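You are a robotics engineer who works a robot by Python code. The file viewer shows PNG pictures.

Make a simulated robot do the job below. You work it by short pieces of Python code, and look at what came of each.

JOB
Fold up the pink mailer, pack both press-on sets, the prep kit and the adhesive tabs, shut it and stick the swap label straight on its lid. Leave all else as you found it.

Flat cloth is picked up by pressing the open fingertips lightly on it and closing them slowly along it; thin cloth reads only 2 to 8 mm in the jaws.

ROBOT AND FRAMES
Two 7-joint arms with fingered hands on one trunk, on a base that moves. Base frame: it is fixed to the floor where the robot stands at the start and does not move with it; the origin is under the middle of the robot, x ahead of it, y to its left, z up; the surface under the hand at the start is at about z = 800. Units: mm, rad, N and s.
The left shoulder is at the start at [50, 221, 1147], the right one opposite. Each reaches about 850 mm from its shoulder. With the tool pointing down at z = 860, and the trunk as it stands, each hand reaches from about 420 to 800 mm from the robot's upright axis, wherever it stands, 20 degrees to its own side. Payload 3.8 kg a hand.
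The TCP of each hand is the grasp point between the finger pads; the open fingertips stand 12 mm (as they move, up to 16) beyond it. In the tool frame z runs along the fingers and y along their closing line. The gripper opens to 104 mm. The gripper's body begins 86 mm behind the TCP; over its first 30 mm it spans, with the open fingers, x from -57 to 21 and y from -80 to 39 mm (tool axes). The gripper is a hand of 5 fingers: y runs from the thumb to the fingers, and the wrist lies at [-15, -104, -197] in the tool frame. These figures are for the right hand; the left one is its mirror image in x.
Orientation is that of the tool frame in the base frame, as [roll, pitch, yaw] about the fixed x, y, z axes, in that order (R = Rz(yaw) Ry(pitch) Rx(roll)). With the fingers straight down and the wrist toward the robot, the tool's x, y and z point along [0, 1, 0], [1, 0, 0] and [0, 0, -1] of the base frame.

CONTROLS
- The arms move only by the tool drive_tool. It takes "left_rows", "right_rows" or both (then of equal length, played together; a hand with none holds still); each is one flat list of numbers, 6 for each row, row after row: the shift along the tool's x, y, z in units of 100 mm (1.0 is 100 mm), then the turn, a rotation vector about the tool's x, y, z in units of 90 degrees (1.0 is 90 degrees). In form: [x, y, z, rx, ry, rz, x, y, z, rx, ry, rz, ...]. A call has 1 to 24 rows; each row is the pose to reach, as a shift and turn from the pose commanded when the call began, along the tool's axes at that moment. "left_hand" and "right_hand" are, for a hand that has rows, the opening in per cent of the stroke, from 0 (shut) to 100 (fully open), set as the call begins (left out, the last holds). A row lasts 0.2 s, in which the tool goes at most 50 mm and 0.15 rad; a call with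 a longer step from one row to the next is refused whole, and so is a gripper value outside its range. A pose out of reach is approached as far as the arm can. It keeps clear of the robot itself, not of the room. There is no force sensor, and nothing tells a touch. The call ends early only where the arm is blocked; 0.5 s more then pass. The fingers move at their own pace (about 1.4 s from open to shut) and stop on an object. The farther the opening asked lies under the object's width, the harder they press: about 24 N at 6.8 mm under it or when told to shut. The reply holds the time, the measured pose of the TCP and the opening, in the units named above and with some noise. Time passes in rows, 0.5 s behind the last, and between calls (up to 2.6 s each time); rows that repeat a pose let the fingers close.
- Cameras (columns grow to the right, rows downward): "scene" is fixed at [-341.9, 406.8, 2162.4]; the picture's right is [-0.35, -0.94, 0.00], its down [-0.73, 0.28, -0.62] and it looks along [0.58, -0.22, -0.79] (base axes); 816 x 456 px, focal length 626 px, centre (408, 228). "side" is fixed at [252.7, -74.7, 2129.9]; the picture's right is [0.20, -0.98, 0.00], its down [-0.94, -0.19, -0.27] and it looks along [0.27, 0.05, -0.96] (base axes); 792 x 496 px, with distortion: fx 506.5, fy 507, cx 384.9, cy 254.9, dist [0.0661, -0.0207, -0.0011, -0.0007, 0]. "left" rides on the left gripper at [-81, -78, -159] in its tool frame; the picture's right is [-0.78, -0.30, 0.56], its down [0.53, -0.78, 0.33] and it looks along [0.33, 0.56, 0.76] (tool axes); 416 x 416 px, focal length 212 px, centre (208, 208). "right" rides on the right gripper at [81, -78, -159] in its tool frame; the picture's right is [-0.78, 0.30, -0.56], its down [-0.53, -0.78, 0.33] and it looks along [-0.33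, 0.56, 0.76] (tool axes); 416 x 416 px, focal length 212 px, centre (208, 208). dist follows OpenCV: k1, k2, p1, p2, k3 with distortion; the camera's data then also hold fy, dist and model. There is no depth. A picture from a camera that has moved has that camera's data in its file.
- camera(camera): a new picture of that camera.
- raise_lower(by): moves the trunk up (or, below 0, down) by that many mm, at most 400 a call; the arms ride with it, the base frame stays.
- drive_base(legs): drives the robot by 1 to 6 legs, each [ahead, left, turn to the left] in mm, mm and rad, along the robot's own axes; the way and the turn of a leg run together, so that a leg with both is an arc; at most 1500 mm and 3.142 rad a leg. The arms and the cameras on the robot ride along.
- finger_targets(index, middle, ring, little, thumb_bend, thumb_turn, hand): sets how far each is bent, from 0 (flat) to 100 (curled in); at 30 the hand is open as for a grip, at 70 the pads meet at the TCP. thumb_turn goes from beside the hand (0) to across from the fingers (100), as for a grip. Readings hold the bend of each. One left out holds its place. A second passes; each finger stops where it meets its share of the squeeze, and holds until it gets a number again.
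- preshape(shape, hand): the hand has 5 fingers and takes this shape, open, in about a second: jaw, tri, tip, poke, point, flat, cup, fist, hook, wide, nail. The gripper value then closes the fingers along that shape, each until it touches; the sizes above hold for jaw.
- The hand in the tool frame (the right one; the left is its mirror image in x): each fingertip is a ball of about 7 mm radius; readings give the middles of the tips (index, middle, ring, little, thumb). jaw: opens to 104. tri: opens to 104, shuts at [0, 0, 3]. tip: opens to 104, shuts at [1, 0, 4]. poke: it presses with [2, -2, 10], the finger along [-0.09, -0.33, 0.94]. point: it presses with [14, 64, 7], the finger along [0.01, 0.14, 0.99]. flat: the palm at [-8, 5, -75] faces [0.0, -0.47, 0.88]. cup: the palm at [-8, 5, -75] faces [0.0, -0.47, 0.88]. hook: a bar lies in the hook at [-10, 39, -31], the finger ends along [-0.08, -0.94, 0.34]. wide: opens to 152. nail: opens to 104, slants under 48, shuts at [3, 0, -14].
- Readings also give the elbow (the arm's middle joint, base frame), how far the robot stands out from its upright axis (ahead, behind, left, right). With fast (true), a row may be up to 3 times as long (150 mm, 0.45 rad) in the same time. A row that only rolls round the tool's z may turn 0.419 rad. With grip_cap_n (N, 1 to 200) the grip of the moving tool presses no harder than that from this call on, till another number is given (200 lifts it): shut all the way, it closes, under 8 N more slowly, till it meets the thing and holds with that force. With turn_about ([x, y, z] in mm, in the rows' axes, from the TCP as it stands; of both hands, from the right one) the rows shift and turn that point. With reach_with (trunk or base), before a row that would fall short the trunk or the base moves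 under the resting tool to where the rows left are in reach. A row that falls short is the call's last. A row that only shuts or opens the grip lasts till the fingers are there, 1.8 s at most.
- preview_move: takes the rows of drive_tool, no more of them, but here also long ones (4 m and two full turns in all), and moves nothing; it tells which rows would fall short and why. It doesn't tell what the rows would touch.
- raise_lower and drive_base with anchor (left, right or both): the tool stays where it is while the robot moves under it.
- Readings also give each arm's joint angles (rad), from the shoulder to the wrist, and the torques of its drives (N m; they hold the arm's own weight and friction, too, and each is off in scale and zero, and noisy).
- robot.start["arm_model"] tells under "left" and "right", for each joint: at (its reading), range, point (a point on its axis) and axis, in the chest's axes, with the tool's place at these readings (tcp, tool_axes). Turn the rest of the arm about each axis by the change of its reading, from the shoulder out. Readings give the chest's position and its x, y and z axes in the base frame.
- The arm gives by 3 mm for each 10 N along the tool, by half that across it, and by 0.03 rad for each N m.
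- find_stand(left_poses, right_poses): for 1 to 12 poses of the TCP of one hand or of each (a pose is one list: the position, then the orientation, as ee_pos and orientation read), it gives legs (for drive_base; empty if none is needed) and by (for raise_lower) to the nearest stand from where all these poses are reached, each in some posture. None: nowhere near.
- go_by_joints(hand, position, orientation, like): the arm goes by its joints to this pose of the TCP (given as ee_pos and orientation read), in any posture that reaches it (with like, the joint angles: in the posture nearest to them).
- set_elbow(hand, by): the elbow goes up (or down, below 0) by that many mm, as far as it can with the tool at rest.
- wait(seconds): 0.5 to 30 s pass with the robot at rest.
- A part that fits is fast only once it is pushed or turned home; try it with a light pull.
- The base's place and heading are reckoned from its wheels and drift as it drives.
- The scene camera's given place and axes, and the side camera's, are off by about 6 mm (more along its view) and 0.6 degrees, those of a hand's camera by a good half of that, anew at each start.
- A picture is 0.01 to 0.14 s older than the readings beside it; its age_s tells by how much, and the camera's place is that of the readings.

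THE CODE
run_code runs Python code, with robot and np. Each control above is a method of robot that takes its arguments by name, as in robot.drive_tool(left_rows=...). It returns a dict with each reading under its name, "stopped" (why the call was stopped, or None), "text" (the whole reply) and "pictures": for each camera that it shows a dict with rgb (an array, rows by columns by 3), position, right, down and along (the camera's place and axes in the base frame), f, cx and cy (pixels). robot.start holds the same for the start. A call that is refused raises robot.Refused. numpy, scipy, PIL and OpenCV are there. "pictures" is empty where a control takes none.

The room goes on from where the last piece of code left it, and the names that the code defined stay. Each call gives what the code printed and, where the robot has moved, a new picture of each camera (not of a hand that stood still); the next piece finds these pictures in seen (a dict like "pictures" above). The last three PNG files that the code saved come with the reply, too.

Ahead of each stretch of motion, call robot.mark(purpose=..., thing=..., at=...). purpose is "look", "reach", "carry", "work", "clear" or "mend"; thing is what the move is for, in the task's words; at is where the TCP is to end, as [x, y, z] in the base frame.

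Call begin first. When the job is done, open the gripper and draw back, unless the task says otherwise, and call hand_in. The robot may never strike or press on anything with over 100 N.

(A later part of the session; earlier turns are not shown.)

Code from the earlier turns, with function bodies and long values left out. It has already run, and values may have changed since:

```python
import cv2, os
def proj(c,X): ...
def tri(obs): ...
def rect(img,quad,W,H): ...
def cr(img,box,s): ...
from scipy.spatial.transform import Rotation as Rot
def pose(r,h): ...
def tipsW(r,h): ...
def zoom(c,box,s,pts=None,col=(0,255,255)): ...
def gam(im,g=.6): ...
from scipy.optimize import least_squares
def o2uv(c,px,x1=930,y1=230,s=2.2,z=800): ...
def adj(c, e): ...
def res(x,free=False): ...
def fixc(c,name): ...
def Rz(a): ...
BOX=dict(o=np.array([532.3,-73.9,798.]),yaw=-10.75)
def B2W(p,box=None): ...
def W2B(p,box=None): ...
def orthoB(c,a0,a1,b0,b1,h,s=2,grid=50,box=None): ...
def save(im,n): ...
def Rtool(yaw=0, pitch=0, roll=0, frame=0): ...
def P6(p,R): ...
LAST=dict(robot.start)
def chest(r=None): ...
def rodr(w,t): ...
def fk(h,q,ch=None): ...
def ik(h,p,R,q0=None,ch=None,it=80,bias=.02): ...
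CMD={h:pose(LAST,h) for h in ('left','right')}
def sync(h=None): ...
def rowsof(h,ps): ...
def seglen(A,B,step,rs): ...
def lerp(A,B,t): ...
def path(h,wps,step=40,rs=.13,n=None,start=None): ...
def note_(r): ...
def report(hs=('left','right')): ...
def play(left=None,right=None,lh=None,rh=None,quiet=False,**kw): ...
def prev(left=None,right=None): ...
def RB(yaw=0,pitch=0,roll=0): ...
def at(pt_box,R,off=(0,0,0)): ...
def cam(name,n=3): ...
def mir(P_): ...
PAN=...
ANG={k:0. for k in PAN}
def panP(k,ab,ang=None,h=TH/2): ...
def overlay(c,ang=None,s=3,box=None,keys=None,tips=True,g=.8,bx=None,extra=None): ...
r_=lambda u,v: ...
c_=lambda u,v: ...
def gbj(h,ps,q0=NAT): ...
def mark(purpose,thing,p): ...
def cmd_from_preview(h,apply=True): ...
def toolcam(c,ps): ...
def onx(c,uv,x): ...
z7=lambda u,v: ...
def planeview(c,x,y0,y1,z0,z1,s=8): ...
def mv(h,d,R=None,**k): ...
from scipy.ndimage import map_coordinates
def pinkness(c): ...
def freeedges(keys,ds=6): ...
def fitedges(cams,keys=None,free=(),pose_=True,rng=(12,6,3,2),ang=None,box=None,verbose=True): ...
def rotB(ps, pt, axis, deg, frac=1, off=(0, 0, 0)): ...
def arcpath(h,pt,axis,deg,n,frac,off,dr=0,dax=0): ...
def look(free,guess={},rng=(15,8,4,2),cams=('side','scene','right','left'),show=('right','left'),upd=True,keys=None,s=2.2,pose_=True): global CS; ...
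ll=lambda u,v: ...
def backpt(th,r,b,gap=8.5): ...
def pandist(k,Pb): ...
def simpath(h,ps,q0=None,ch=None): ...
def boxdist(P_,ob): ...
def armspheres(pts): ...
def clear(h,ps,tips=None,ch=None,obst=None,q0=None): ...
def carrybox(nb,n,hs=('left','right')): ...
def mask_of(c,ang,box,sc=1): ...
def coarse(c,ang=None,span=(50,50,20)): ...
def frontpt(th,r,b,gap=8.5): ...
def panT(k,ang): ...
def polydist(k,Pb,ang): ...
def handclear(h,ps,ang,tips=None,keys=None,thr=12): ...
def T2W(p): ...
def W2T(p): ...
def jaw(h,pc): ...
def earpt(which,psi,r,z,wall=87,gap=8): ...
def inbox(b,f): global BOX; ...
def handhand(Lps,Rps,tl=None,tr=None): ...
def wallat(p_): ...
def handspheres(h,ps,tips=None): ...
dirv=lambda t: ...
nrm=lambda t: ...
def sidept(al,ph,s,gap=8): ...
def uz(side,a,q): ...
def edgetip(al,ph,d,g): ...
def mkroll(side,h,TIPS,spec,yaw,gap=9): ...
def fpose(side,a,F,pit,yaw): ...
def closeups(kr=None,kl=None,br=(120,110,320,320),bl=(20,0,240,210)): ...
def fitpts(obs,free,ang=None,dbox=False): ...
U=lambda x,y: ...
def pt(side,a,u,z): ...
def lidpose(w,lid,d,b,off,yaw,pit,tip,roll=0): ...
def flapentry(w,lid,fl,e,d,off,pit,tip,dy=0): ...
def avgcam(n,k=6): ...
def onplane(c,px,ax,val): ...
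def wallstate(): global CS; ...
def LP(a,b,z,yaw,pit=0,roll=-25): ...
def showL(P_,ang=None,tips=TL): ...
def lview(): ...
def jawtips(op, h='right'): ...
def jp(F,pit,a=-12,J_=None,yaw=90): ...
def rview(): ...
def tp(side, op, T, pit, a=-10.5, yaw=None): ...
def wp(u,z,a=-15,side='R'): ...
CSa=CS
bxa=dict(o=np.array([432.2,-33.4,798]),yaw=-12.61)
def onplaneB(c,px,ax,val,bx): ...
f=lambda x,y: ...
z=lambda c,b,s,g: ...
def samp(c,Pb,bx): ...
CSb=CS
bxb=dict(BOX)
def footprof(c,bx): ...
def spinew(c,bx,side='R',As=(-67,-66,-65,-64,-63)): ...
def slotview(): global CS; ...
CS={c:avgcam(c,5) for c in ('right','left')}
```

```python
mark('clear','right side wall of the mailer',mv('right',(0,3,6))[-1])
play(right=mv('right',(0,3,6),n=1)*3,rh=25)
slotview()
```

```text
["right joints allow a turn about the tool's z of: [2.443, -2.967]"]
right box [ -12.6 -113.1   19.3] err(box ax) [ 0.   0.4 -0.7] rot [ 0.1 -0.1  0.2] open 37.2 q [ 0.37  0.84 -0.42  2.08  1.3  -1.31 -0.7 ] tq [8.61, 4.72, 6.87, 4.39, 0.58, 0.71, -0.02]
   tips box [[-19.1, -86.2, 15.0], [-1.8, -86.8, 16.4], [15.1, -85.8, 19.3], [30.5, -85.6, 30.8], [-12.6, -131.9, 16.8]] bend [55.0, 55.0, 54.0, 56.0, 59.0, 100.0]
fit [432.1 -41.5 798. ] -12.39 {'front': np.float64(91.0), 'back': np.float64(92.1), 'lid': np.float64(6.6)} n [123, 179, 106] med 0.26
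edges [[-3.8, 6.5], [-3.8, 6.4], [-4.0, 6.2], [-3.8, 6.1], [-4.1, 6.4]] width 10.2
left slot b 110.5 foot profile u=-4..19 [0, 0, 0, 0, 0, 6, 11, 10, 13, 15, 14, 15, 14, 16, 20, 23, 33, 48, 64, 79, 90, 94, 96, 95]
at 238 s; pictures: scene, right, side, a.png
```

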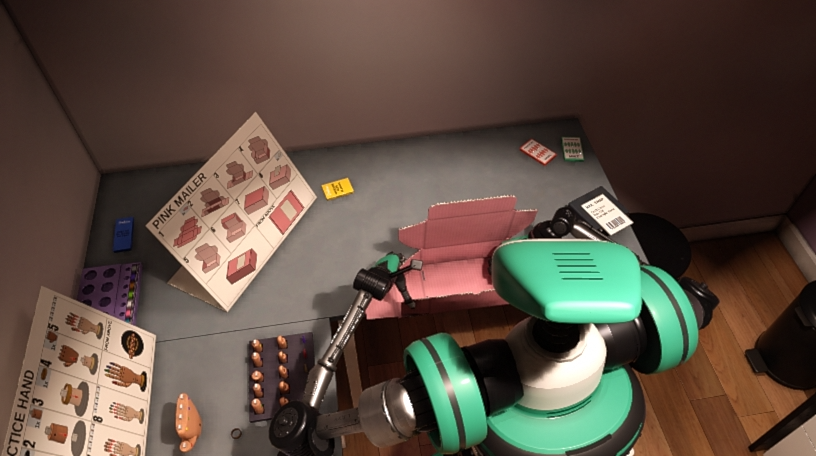

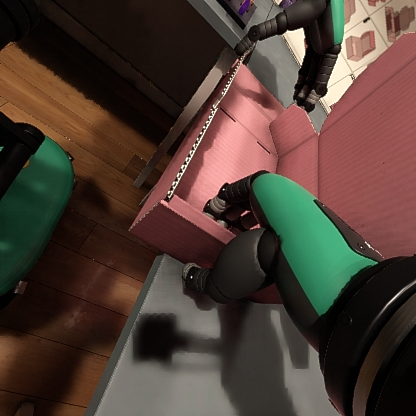

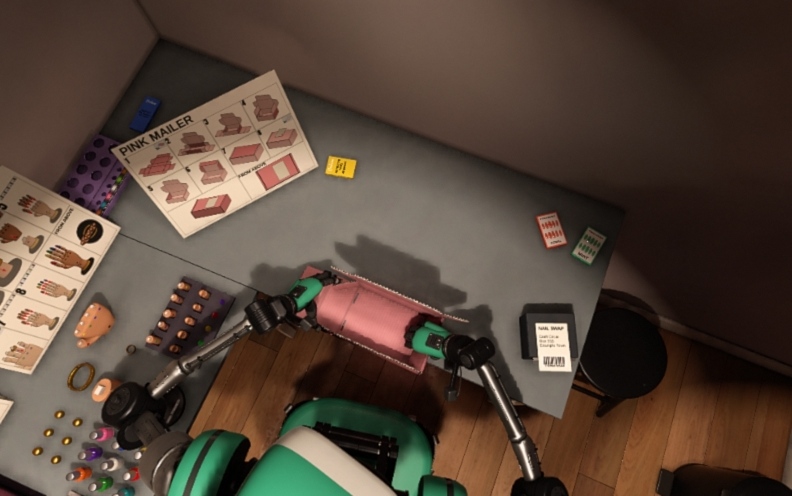

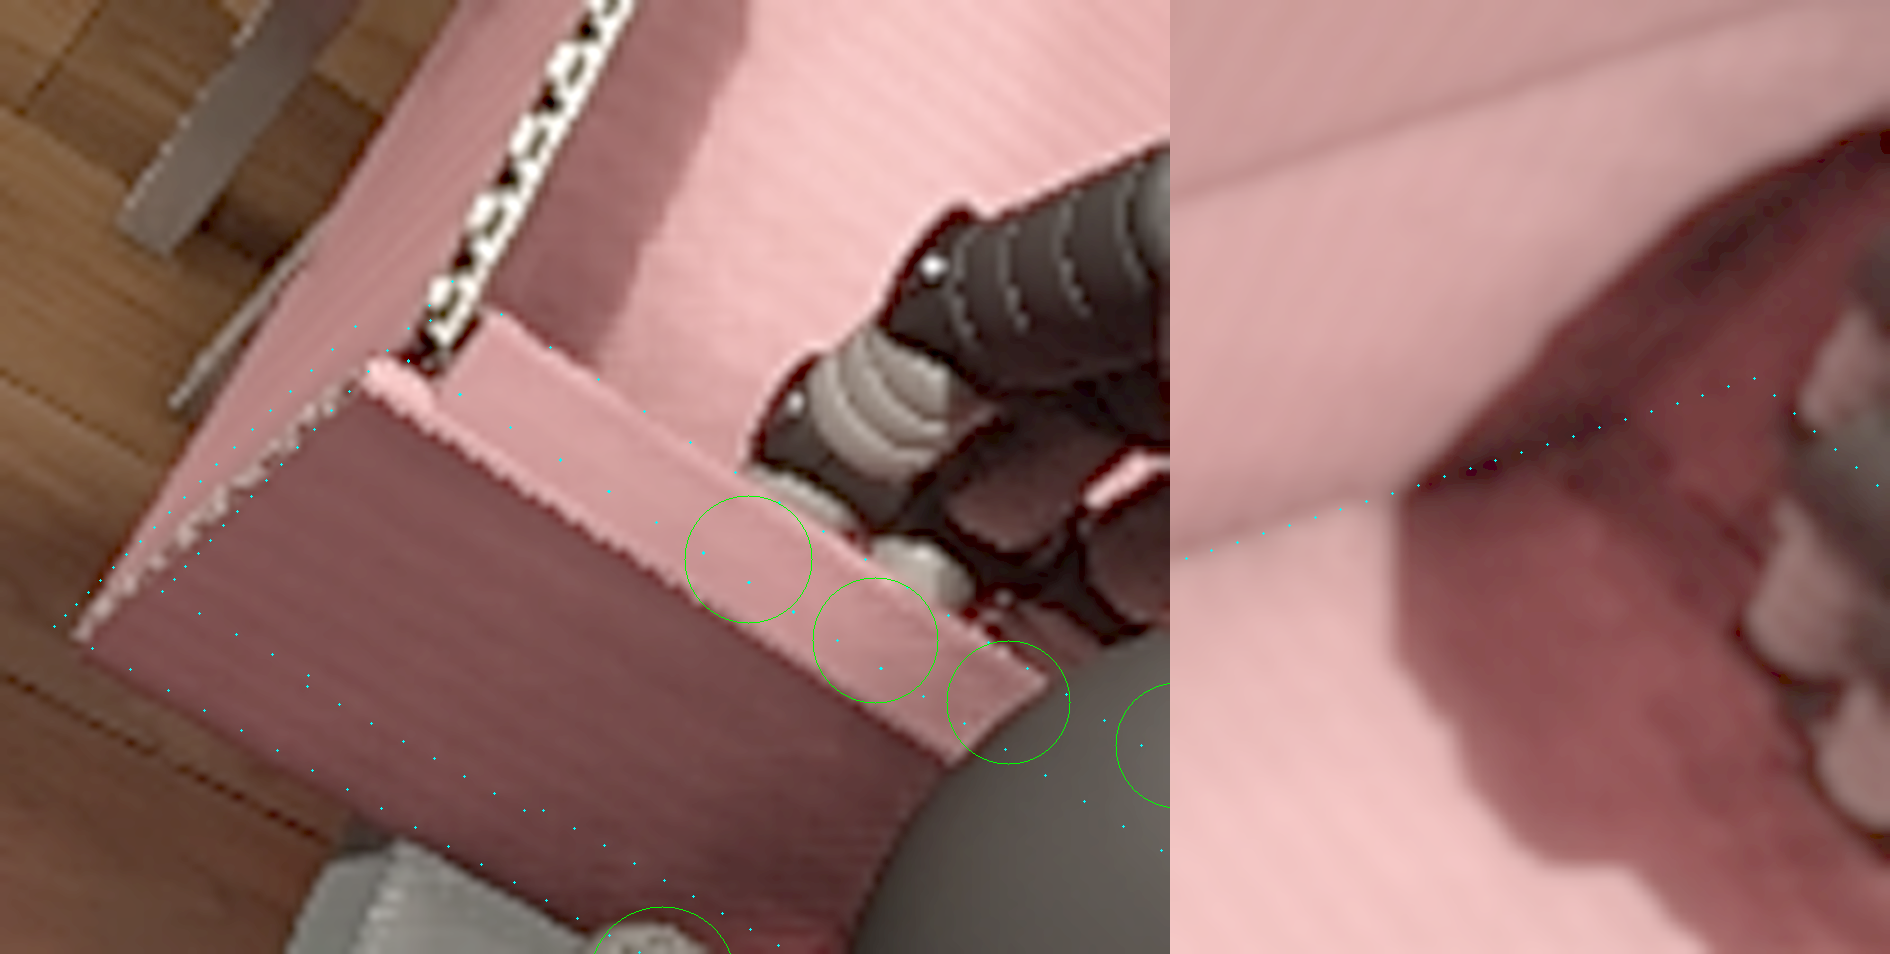

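```python
c=avgcam('left',16)
def ortho(c,A,B,z,res=.125,bx=None):
    a=np.arange(A[1],A[0],-res); b=np.arange(B[1],B[0],-res); aa,bb=np.meshgrid(a,b,indexing='ij')
    q=proj(c,B2W(np.c_[aa.ravel(),bb.ravel(),np.full(aa.size,z)],bx)); im=np.stack([map_coordinates(c['rgb'][...,k].astype(float),[q[:,1]-.5,q[:,0]-.5],order=3) for k in range(3)],-1)
    return np.clip(im,0,255).reshape(*aa.shape,3).astype(np.uint8)
im=ortho(c,(-85,85),(90,285),1.7,res=.16); im=np.ascontiguousarray(im)
for b_ in range(100,281,10): x=int((285-b_)/.16); cv2.line(im,(x,0),(x,12),(0,255,255),1); cv2.putText(im,str(b_),(x-14,28),0,.45,(0,255,255),1)
save(im,'a.png')
def prof(c,a0,a1,bs,z=1.7):
    out=[]
    for b_ in bs:
        q=proj(c,B2W(np.array([(a_,b_,z) for a_ in np.arange(a0,a1,1.)]))); out.append(map_coordinates(c['rgb'][...,1].astype(float),[q[:,1]-.5,q[:,0]-.5],order=1).mean())
    return np.array(out)
bs=np.arange(180,206,1.); print(bs); print(prof(c,5,45,bs).round(0))
bs=np.arange(104,126,.5); print(bs); print(prof(c,-15,15,bs).round(0)); print(prof(c,-34,-28,bs).round(0))
```

```text
[180. 181. 182. 183. 184. 185. 186. 187. 188. 189. 190. 191. 192. 193.
 194. 195. 196. 197. 198. 199. 200. 201. 202. 203. 204. 205.]
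[123. 126. 127. 128. 126. 123. 118. 115. 111. 109. 107. 104. 101.  97.
  92.  86.  82.  79.  78.  77.  76.  74.  71.  67.  62.  57.]
[104.  104.5 105.  105.5 106.  106.5 107.  107.5 108.  108.5 109.  109.5
 110.  110.5 111.  111.5 112.  112.5 113.  113.5 114.  114.5 115.  115.5
 116.  116.5 117.  117.5 118.  118.5 119.  119.5 120.  120.5 121.  121.5
 122.  122.5 123.  123.5 124.  124.5 125.  125.5]
[144. 144. 145. 145. 144. 143. 143. 142. 141. 141. 141. 141. 142. 142.
 142. 142. 141. 140. 139. 136. 134. 132. 129. 127. 126. 125. 125. 126.
 127. 129. 131. 134. 136. 139. 141. 142. 143. 144. 143. 143. 142. 141.
 141. 140.]
[146. 146. 146. 146. 146. 144. 138. 129. 117. 104.  93.  85.  82.  83.
  85.  91.  99. 108. 116. 123. 125. 125. 123. 120. 118. 116. 116. 116.
 118. 120. 123. 125. 128. 130. 133. 134. 135. 136. 136. 135. 134. 134.
 133. 132.]
at 238 s; pictures: a.png
```

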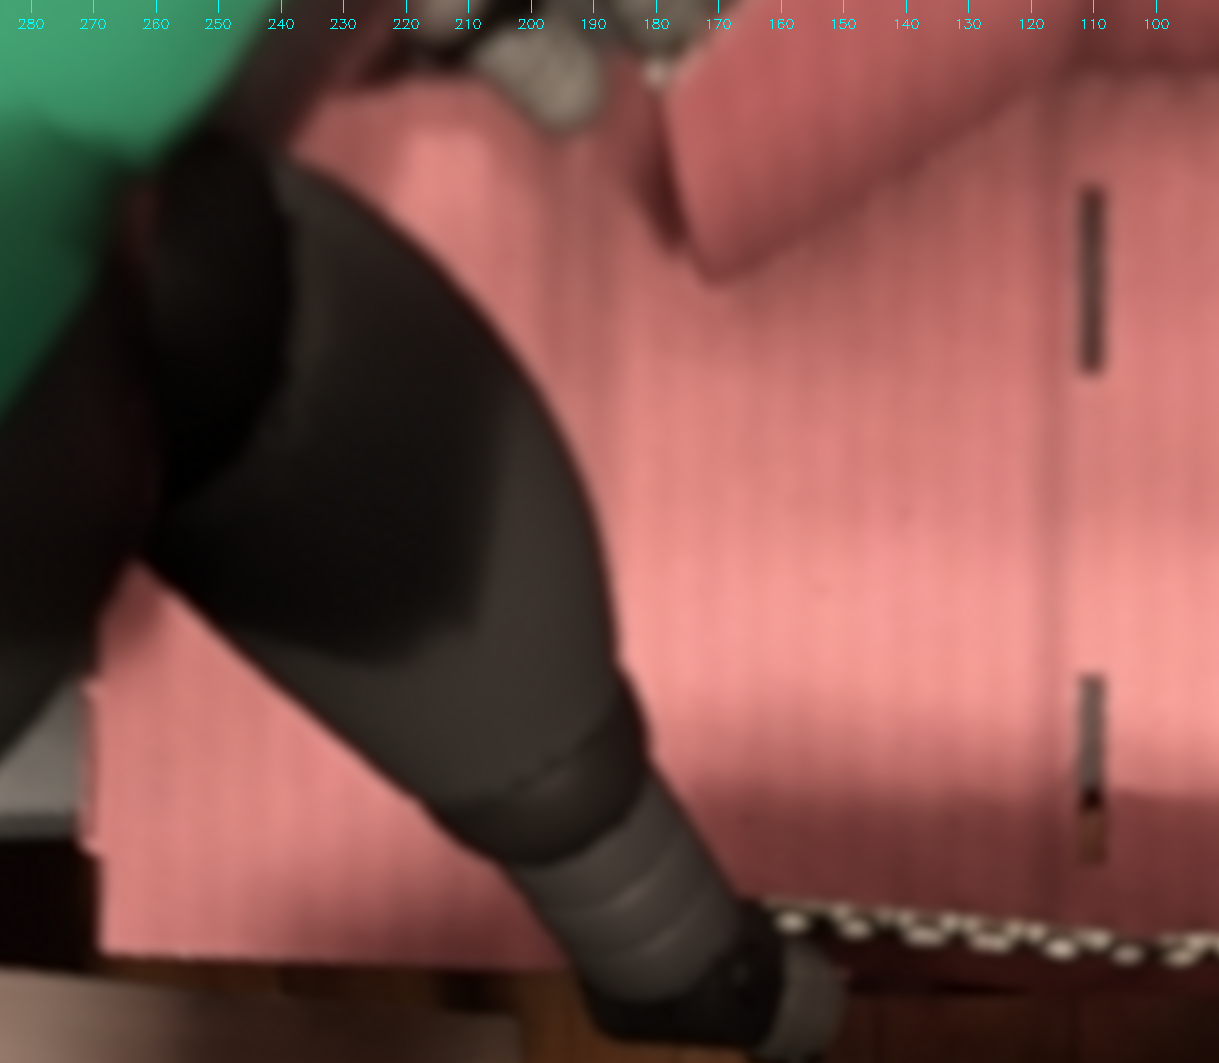

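```python
def gapr(h='right'):
    T=np.array(LAST[h+'_fingertips']); g=T[:3,1]-T[4,1]-14.4; print('gaps',g.round(1),'open',LAST[h+'_opening']); return g
mark('work','right inner wall: press its tabs into the slots',wp(4.5,14))
print(W2B(CMD['right'][0]))
play(right=path('right',[wp(6,22,a=-13)],n=1)*4,rh=11.3)
gapr(); slotview()
```

```text
[ -12.1131096  -107.06787762   20.        ]
["right joints allow a turn about the tool's z of: [2.443, -2.967]"]
right box [ -11.8 -113.2   21.6] err(box ax) [ 1.2 -0.7 -0.4] rot [ 0.1 -0.1  0.3] open 18.5 q [ 0.36  0.86 -0.4   2.09  1.32 -1.31 -0.7 ] tq [8.43, 4.28, 6.89, 4.46, 0.59, 0.63, -0.04]
   tips box [[-17.4, -97.4, 18.5], [-2.5, -97.5, 18.7], [14.8, -94.1, 23.1], [30.4, -96.3, 34.0], [-12.6, -116.0, 21.3]] bend [65.0, 64.0, 61.0, 64.0, 78.0, 100.0]
gaps [4.2 4.1 7.4] open 18.5
fit [435.9 -35.1 798. ] -12.36 {'front': np.float64(88.2), 'back': np.float64(94.7), 'lid': np.float64(3.5)} n [124, 126, 86] med 0.41
edges [[9.8, 14.9], [10.2, 17.9], [10.0, 17.9], [10.0, 16.8], [10.3, 17.6]] width 7.3
left slot b 112.8 foot profile u=-4..19 [6, 9, 12, 10, 10, 8, 14, 27, 29, 43, 41, 40, 39, 42, 46, 52, 57, 61, 64, 66, 68, 69, 70, 71]
at 239 s; pictures: scene, right, side, a.png
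```

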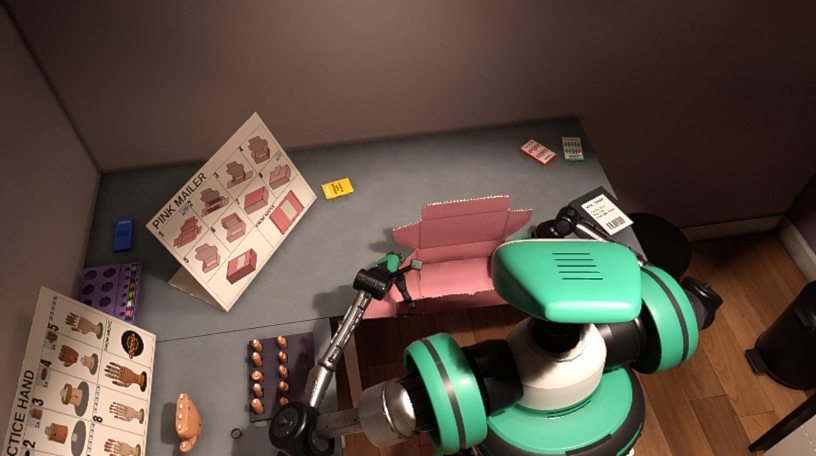

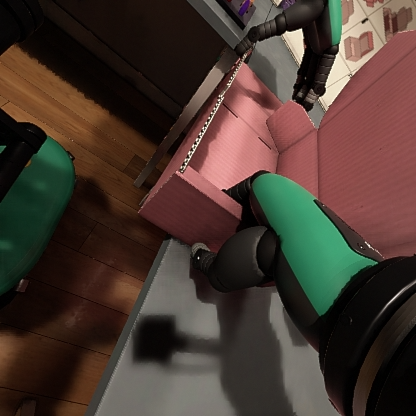

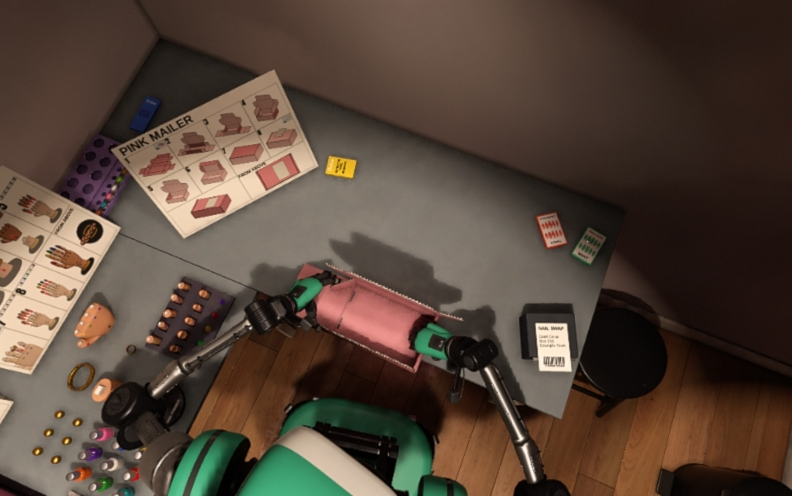

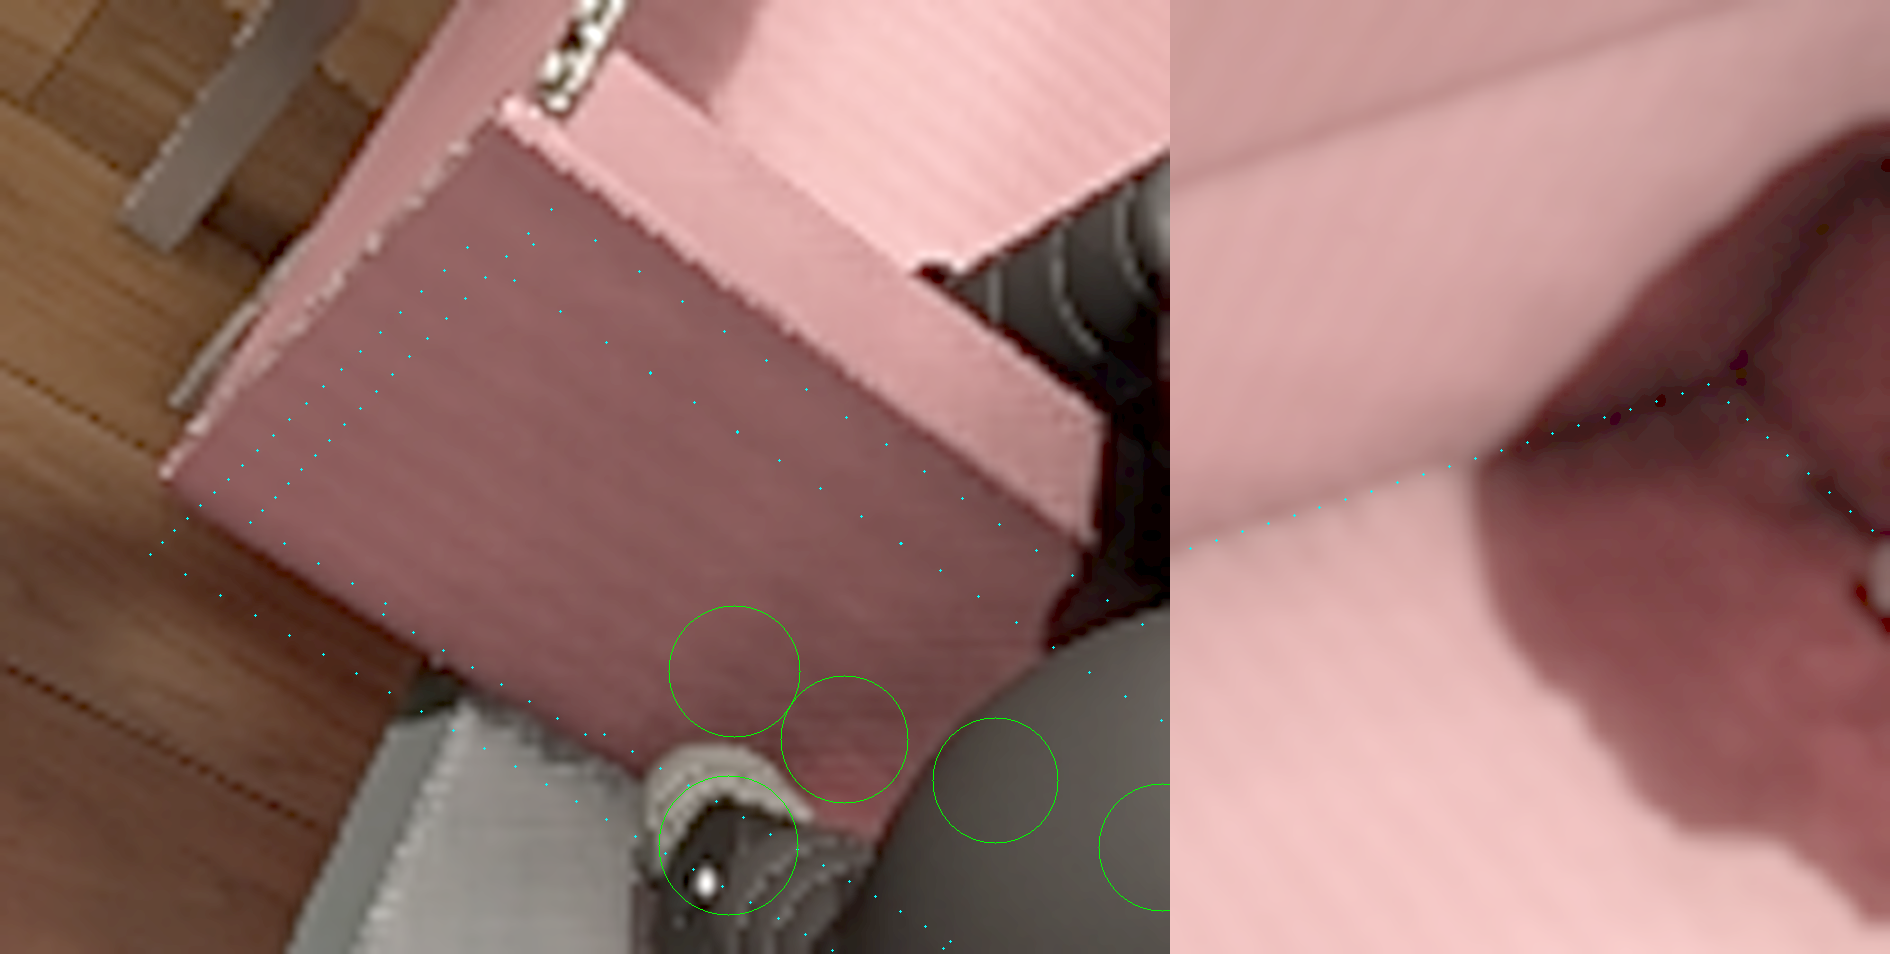

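```python
BOX['o'][:2]=[433.9,-35.3]; BOX['yaw']=-12.37; ANG.update(front=91,back=91.5,lid=6.5)
mark('mend','right inner wall: take the pinch higher',tp('R',54,(-14,62),8))
play(right=path('right',[wp(13,15,a=-13)],n=1),rh=24,quiet=True)
J35=jawtips(54); J35[:3,2]=[3.7,4.1,0]; J35[4,2]=3.5
spec=[(85,142,59,10,-3),(84,124,55,14,-3),(86,108,49,9,-3)]
REV=mkroll('R','right',J35,spec,90)
play(right=path('right',REV,step=13),rh=35)
ANG.update(outR=85,spR=54,inR=54); wallstate(); rview(); gapr()
```

```text
["right joints allow a turn about the tool's z of: [2.443, -2.967]"]
85 142 F [-3. 47. 40.] T [-14. -22.  28.] {'lid': (21.4, 9), 'feR': (19.3, 38), 'beR': (22.0, 38), 'outR': (10.7, 38), 'spR': (10.9, 40), 'inR': (0.1, 23), 'flR': (21.4, 9)}
84 124 F [-3. 51. 60.] T [-14. -17.  44.] {'lid': (19.0, 37), 'feR': (14.2, 38), 'beR': (17.7, 38), 'outR': (3.6, 38), 'spR': (6.4, 39), 'inR': (0.1, 23), 'flR': (19.2, 9)}
86 108 F [-3. 50. 76.] T [-14. -19.  65.] {'lid': (16.3, 9), 'feR': (16.5, 38), 'beR': (21.1, 38), 'outR': (5.7, 38), 'spR': (7.7, 38), 'inR': (0.1, 23), 'flR': (16.3, 9)}
["right joints allow a turn about the tool's z of: [1.92, -2.967]"]
right box [ -14.2 -103.8   73.1] err(box ax) [-0.2 -0.5 -1.3] rot [-0.4  0.   0. ] open 54.0 q [ 0.35  0.87 -0.3   2.14  1.46 -1.27 -0.69] tq [7.81, 4.21, 7.63, 4.2, 1.09, 1.14, -0.11]
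   tips box [[-20.6, -66.6, 74.6], [-3.1, -70.5, 74.5], [13.7, -66.5, 78.6], [27.6, -70.1, 89.9], [-13.6, -137.6, 64.7]] bend [47.0, 50.0, 47.0, 51.0, 50.0, 100.0]
fit [436.2 -32.6 798. ] -13.31 {'outR': np.float64(92.2), 'inR': np.float64(52.9), 'front': np.float64(88.5), 'back': np.float64(90.7), 'lid': np.float64(6.1)} n [129, 56, 84, 34] med 0.39
phi 106.9
gaps [57.3 53.4 57.9] open 54.0
at 242 s; pictures: scene, right, side, a.png
```

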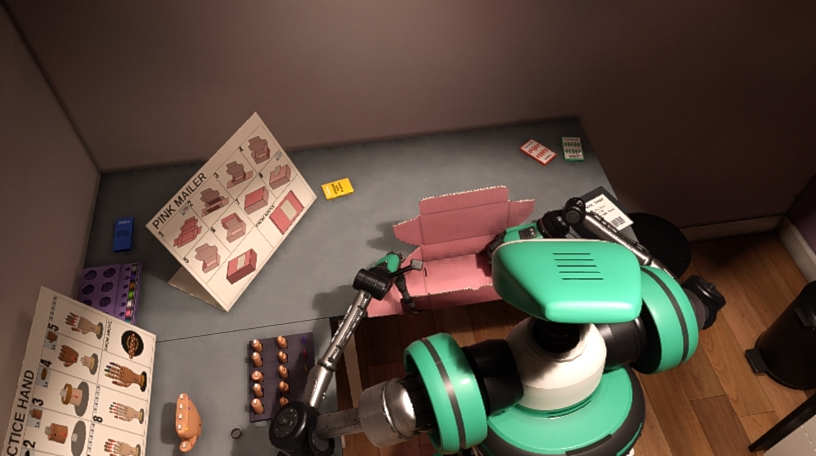

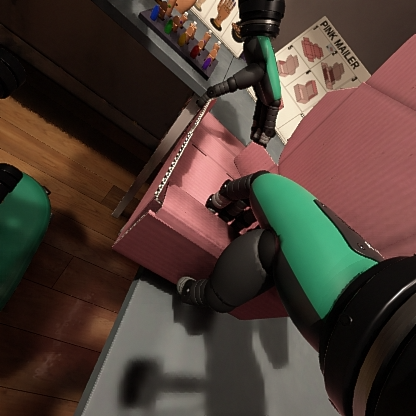

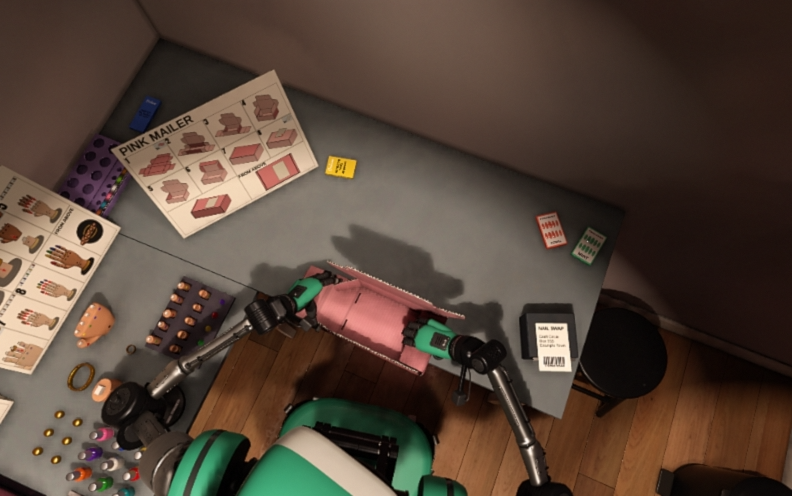

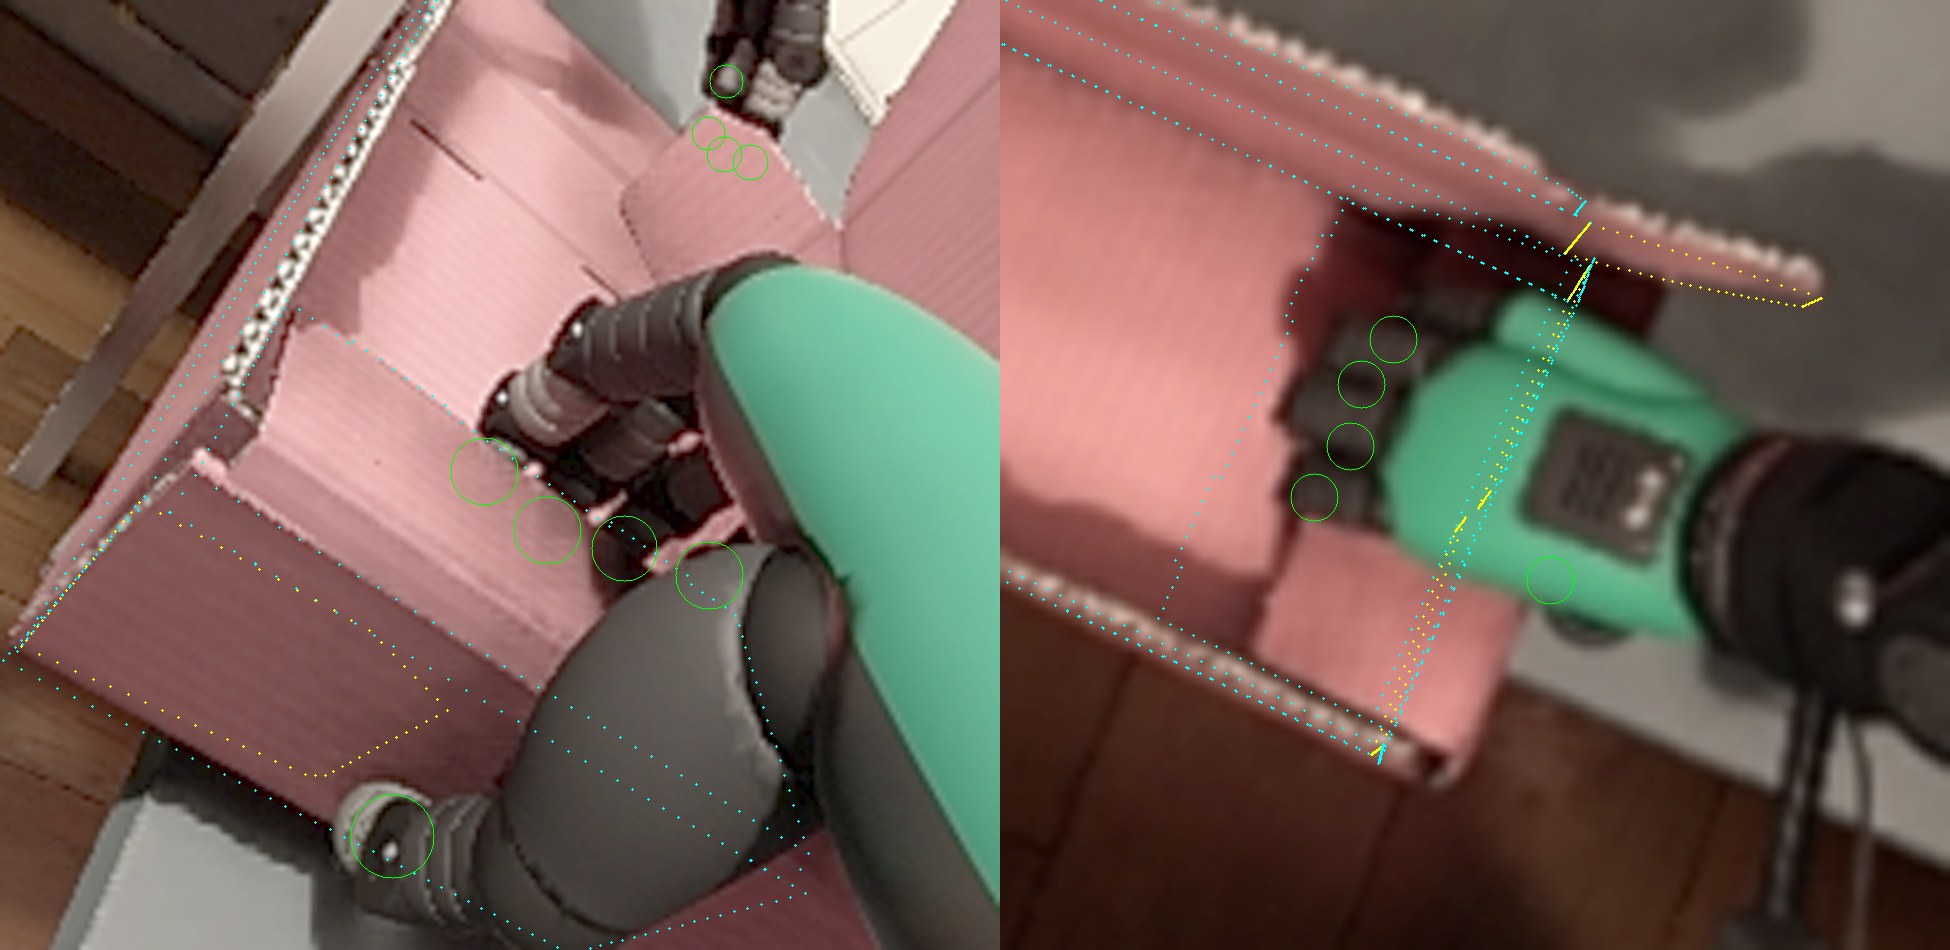

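```python
def tiltcams(cs,deg,bpiv=200):
    ax=Rz(BOX['yaw'])@[1,0,0]; P0=B2W([0,bpiv,0]); Rm=Rot.from_rotvec(ax*np.radians(deg)).as_matrix()   # undo a lift of the right end
    out=[]
    for c in cs:
        d=dict(c); d['position']=P0+Rm@(c['position']-P0)
        for k in ('right','down','along'): d[k]=Rm@np.array(c[k])
        out.append(d)
    return out
BOX['o'][:2]=[433.9,-38]; BOX['yaw']=-12.4
for deg in (3,5,7,9):
    print(deg,end=' '); nb,na=fitedges(tiltcams(list(CS.values()),deg,118),keys=[k for k in PAN if k not in('outL','spL','inL')],free=['outR','inR','front','back','lid'],ang={**ANG,'outR':82,'spR':63,'inR':63,'front':90,'back':91},rng=(10,6,3,2))
```

```text
3 fit [430.9 -40.3 798. ] -13.31 {'outR': np.float64(79.1), 'inR': np.float64(61.8), 'front': np.float64(90.6), 'back': np.float64(89.4), 'lid': np.float64(7.3)} n [151, 56, 67, 30] med 0.38
5 fit [430.7 -44.8 798. ] -13.82 {'outR': np.float64(76.9), 'inR': np.float64(51.7), 'front': np.float64(89.7), 'back': np.float64(90.1), 'lid': np.float64(6.7)} n [156, 66, 78, 26] med 0.3
7 fit [430.7 -47.7 798. ] -14.15 {'outR': np.float64(87.2), 'inR': np.float64(53.1), 'front': np.float64(88.8), 'back': np.float64(90.9), 'lid': np.float64(6.0)} n [145, 73, 85, 22] med 0.34
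9 fit [432.4 -40.4 798. ] -14.55 {'outR': np.float64(70.2), 'inR': np.float64(66.1), 'front': np.float64(88.7), 'back': np.float64(94.2), 'lid': np.float64(1.6)} n [121, 79, 59, 24] med 0.31
at 242 s; pictures: none, as the robot has not moved
```

```python
def fit6(cams,free,ang,x0,keys=None,rng=(16,10,6,3,2),w={}):
    ang=dict(ang); E=freeedges(keys or list(PAN)); ks=[e[0] for e in E]; Pp=np.array([e[1] for e in E]); Nn=np.array([e[2] for e in E]); ms={k:np.array([j==k for j in ks]) for k in set(ks)}
    def model(x,P_):
        a=dict(ang); a.update(zip(free,x[6:])); X=np.zeros((len(P_),3))
        for k,m in ms.items(): X[m]=panP(k,P_[m],a)
        return x[:3]+X@Rot.from_euler('xyz',x[3:6],degrees=True).as_matrix().T
    x=np.r_[x0,[ang[k] for k in free]].astype(float); x00=x.copy(); pk=[pinkness(c) for c in cams]
    for rg in rng:
        M=[]; X=model(x,Pp); Xn=model(x,Pp+Nn); Xt=model(x,Pp+Nn[:,::-1]*[1,-1])
        for c,I in zip(cams,pk):
            d=(X-c['position'])@c['along']; u=proj(c,X); t=proj(c,Xt)-u; t/=np.linalg.norm(t,axis=1)[:,None]+1e-9; n=t[:,::-1]*[1,-1]; n*=np.sign(((proj(c,Xn)-u)*n).sum(1))[:,None]
            sc=c['f']/np.maximum(d,30); r=np.maximum(rg*sc,1.5); s=np.linspace(-1,1,41)[None]*r[:,None]
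            smp=lambda o:map_coordinates(I,[u[:,1,None]+n[:,1,None]*(s+o)-.5,u[:,0,None]+n[:,0,None]*(s+o)-.5],order=1,mode='nearest')
            g=smp(-1)-smp(1); j=g.argmax(1); ok=(d>40)&(u>3).all(1)&(u<np.array(I.shape[::-1])-3).all(1)&(g.max(1)>.04)&(j>0)&(j<40)
            M.append((c,ok,u+n*s[np.arange(len(j)),j][:,None],n))
        def rs(x):
            X=model(x,Pp); return np.concatenate([((proj(c,X[ok])-u[ok])*n[ok]).sum(1) for c,ok,u,n in M]+[(x[:6]-x00[:6])*.02,(x[6:]-x00[6:])*[w.get(k,.02) for k in free]])
        sol=least_squares(rs,x,loss='cauchy',f_scale=.7); x=sol.x
    ang.update(zip(free,x[6:])); print('fit6',x[:6].round(1),{k:round(float(ang[k]),1) for k in free},[int(m[1].sum()) for m in M],np.median(np.abs(sol.fun)).round(2))
    return x[:6],ang
def cam6(c,x):   # the camera as seen from a box frame laid flat at BOX
    R6=Rot.from_euler('xyz',x[3:6],degrees=True).as_matrix(); Rm=Rz(BOX['yaw'])@R6.T; d=dict(c); d['position']=BOX['o']+Rm@(c['position']-x[:3])
    for k in ('right','down','along'): d[k]=Rm@np.array(c[k])
    return d
A0={**ANG,'outR':82,'spR':62,'inR':62,'front':90,'back':90,'lid':6.5,'outL':4}
for t_,z_ in ((-4,808),(-6,812),(-8,816)):
    x6,a6=fit6(list(CS.values()),['outR','inR','front','back','lid','outL'],A0,[432,-40,z_,t_,0,-13],w={'lid':.5})
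x6,a6=fit6(list(CS.values()),['outR','inR','front','back','lid','outL'],A0,[432,-40,812,-6,0,-13],w={'lid':.5})
save(np.hstack([overlay(cam6(CS['scene'],x6),a6,s=4.5,box=(350,170,560,330),tips=False),overlay(cam6(CS['right'],x6),a6,s=720/416,tips=False)[:720]]),'a.png')
```

```text
fit6 [ 4.283e+02 -4.720e+01  8.235e+02 -6.700e+00  7.000e-01 -1.420e+01] {'outR': 80.1, 'inR': 61.3, 'front': 89.1, 'back': 91.4, 'lid': 6.5, 'outL': 3.6} [174, 174, 137, 74] 0.44
fit6 [ 4.284e+02 -4.720e+01  8.234e+02 -6.600e+00  6.000e-01 -1.420e+01] {'outR': 80.2, 'inR': 61.1, 'front': 89.1, 'back': 91.4, 'lid': 6.4, 'outL': 3.6} [174, 173, 136, 75] 0.44
fit6 [ 4.284e+02 -4.710e+01  8.235e+02 -6.600e+00  6.000e-01 -1.420e+01] {'outR': 80.1, 'inR': 61.3, 'front': 89.1, 'back': 91.5, 'lid': 6.4, 'outL': 3.5} [173, 173, 138, 72] 0.44
fit6 [ 4.284e+02 -4.720e+01  8.234e+02 -6.600e+00  6.000e-01 -1.420e+01] {'outR': 80.2, 'inR': 61.1, 'front': 89.1, 'back': 91.4, 'lid': 6.4, 'outL': 3.6} [174, 173, 136, 75] 0.44
at 242 s; pictures: a.png
```

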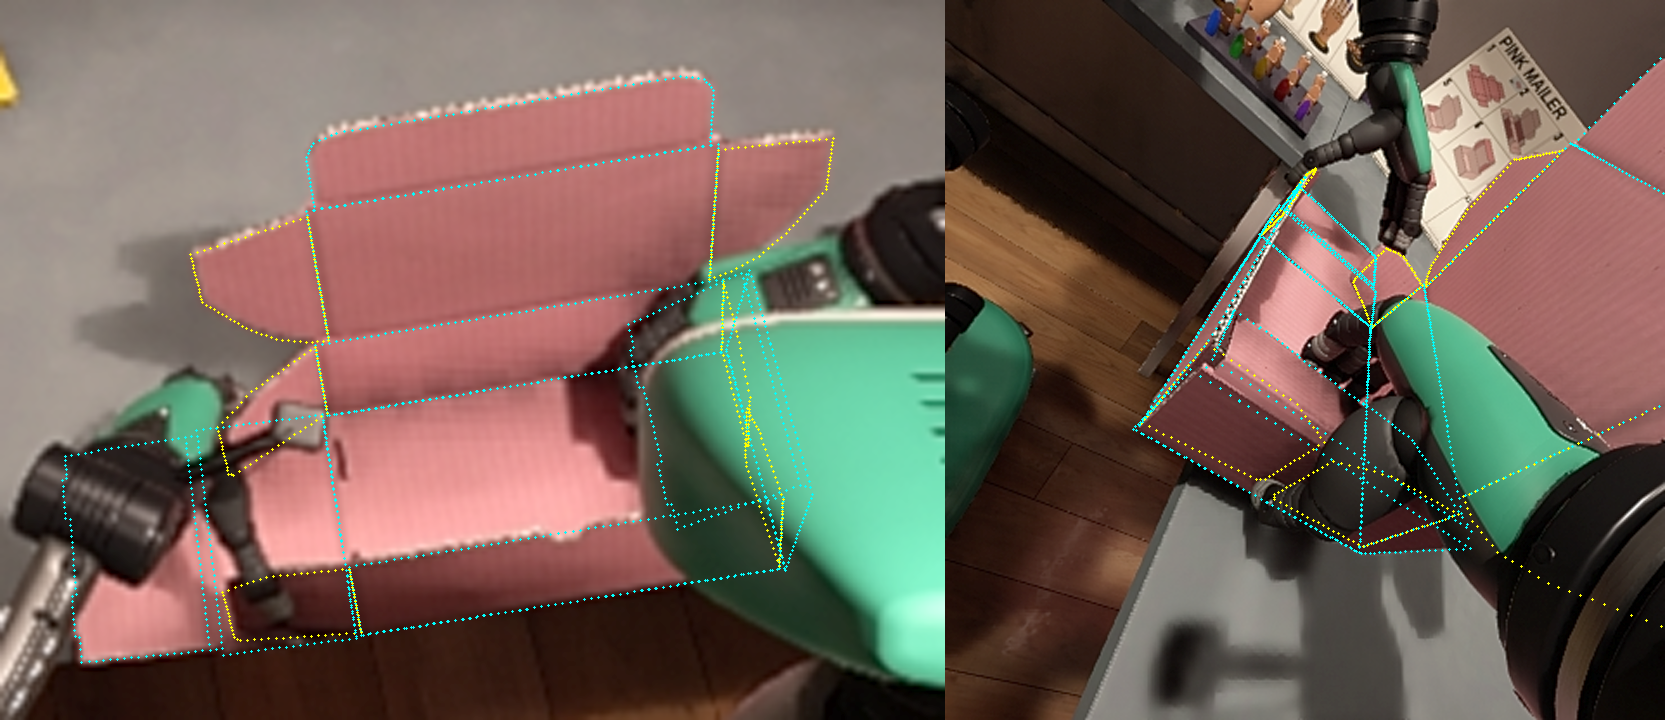

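```python
R6=Rot.from_euler('xyz',x6[3:6],degrees=True).as_matrix()
pR=x6[:3]+R6@[-14,-118.5,0]; print(pR, W2T(pR))
P_=(CMD['right'][0]+Rz(-14.2)@[16,-3,-(pR[2]-798)-0.5],CMD['right'][1])
mark('mend','mailer: set its right end down',P_)
play(right=path('right',[P_],step=11))
note_(robot.finger_targets(thumb_bend=22,hand='right'))
CS={c:cam(c) for c in ('side','scene','right','left')}
x6,a6=fit6(list(CS.values()),['outR','inR','front','back','lid'],{**a6,'outL':1,'outR':76},[435,-50,798,0,0,-11],w={'lid':.5})
BOX['o'][:2]=x6[:2]; BOX['yaw']=x6[5]; ANG.update(a6); ph=ANG['spR']+ANG['inR']; ANG.update(spR=ph/2,inR=ph/2); print(ph)
report(); rview()
```

```text
[ 386.13156151 -157.94588465  837.25864979] [-127.92666291 -109.83483989   39.25864979]
["right joints allow a turn about the tool's z of: [2.443, -2.793]"]
right box [   0.9 -105.4   34.9] err(box ax) [-0.4 -1.2  0.3] rot [ 0.2 -0.6  0. ] open 54.4 q [ 0.32  0.84 -0.33  2.04  1.45 -1.22 -0.82] tq [7.29, 6.5, 6.83, 3.31, 0.46, 0.34, 0.02]
   tips box [[-5.5, -68.2, 36.8], [12.0, -72.1, 36.8], [27.0, -69.6, 41.5], [41.7, -70.9, 54.2], [1.1, -139.5, 25.6]] bend [47.0, 50.0, 47.0, 50.0, 50.0, 100.0]
fit6 [ 4.427e+02 -4.740e+01  7.952e+02  4.000e-01 -1.500e+00 -1.040e+01] {'outR': 80.1, 'inR': 59.5, 'front': 88.7, 'back': 91.4, 'lid': 6.2} [138, 179, 128, 61] 0.43
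121.50629625801965
left box [-15.4 163.7  58.1] err(box ax) [-0.6  1.3  1.2] rot [ 0.1 -0.2  0.3] open 116.0 q [ 0.49  0.96 -0.59  2.17  0.89 -1.02  0.84] tq [8.64, 5.54, 4.59, 5.44, -0.15, 0.69, 0.27]
   tips box [[49.2, 160.1, 60.0], [48.1, 173.9, 49.8], [43.4, 189.8, 44.8], [40.8, 211.9, 55.9], [-82.4, 163.3, 62.8]] bend [27.0, 28.0, 31.0, 31.0, 8.0, 97.0]
right box [-12.7 -96.6  36.5] err(box ax) [-0.2 -0.1  1.9] rot [ 0.3 -0.3  0. ] open 89.2 q [ 0.32  0.84 -0.33  2.04  1.45 -1.22 -0.82] tq [7.65, 5.55, 6.45, 3.8, 0.32, 0.31, 0.03]
   tips box [[-17.9, -59.2, 38.4], [-0.5, -63.7, 38.4], [14.5, -61.7, 43.0], [30.8, -63.4, 55.4], [-8.9, -162.2, 27.4]] bend [47.0, 50.0, 47.0, 49.0, 22.0, 100.0]
at 245 s; pictures: scene, right, side, a.png
```

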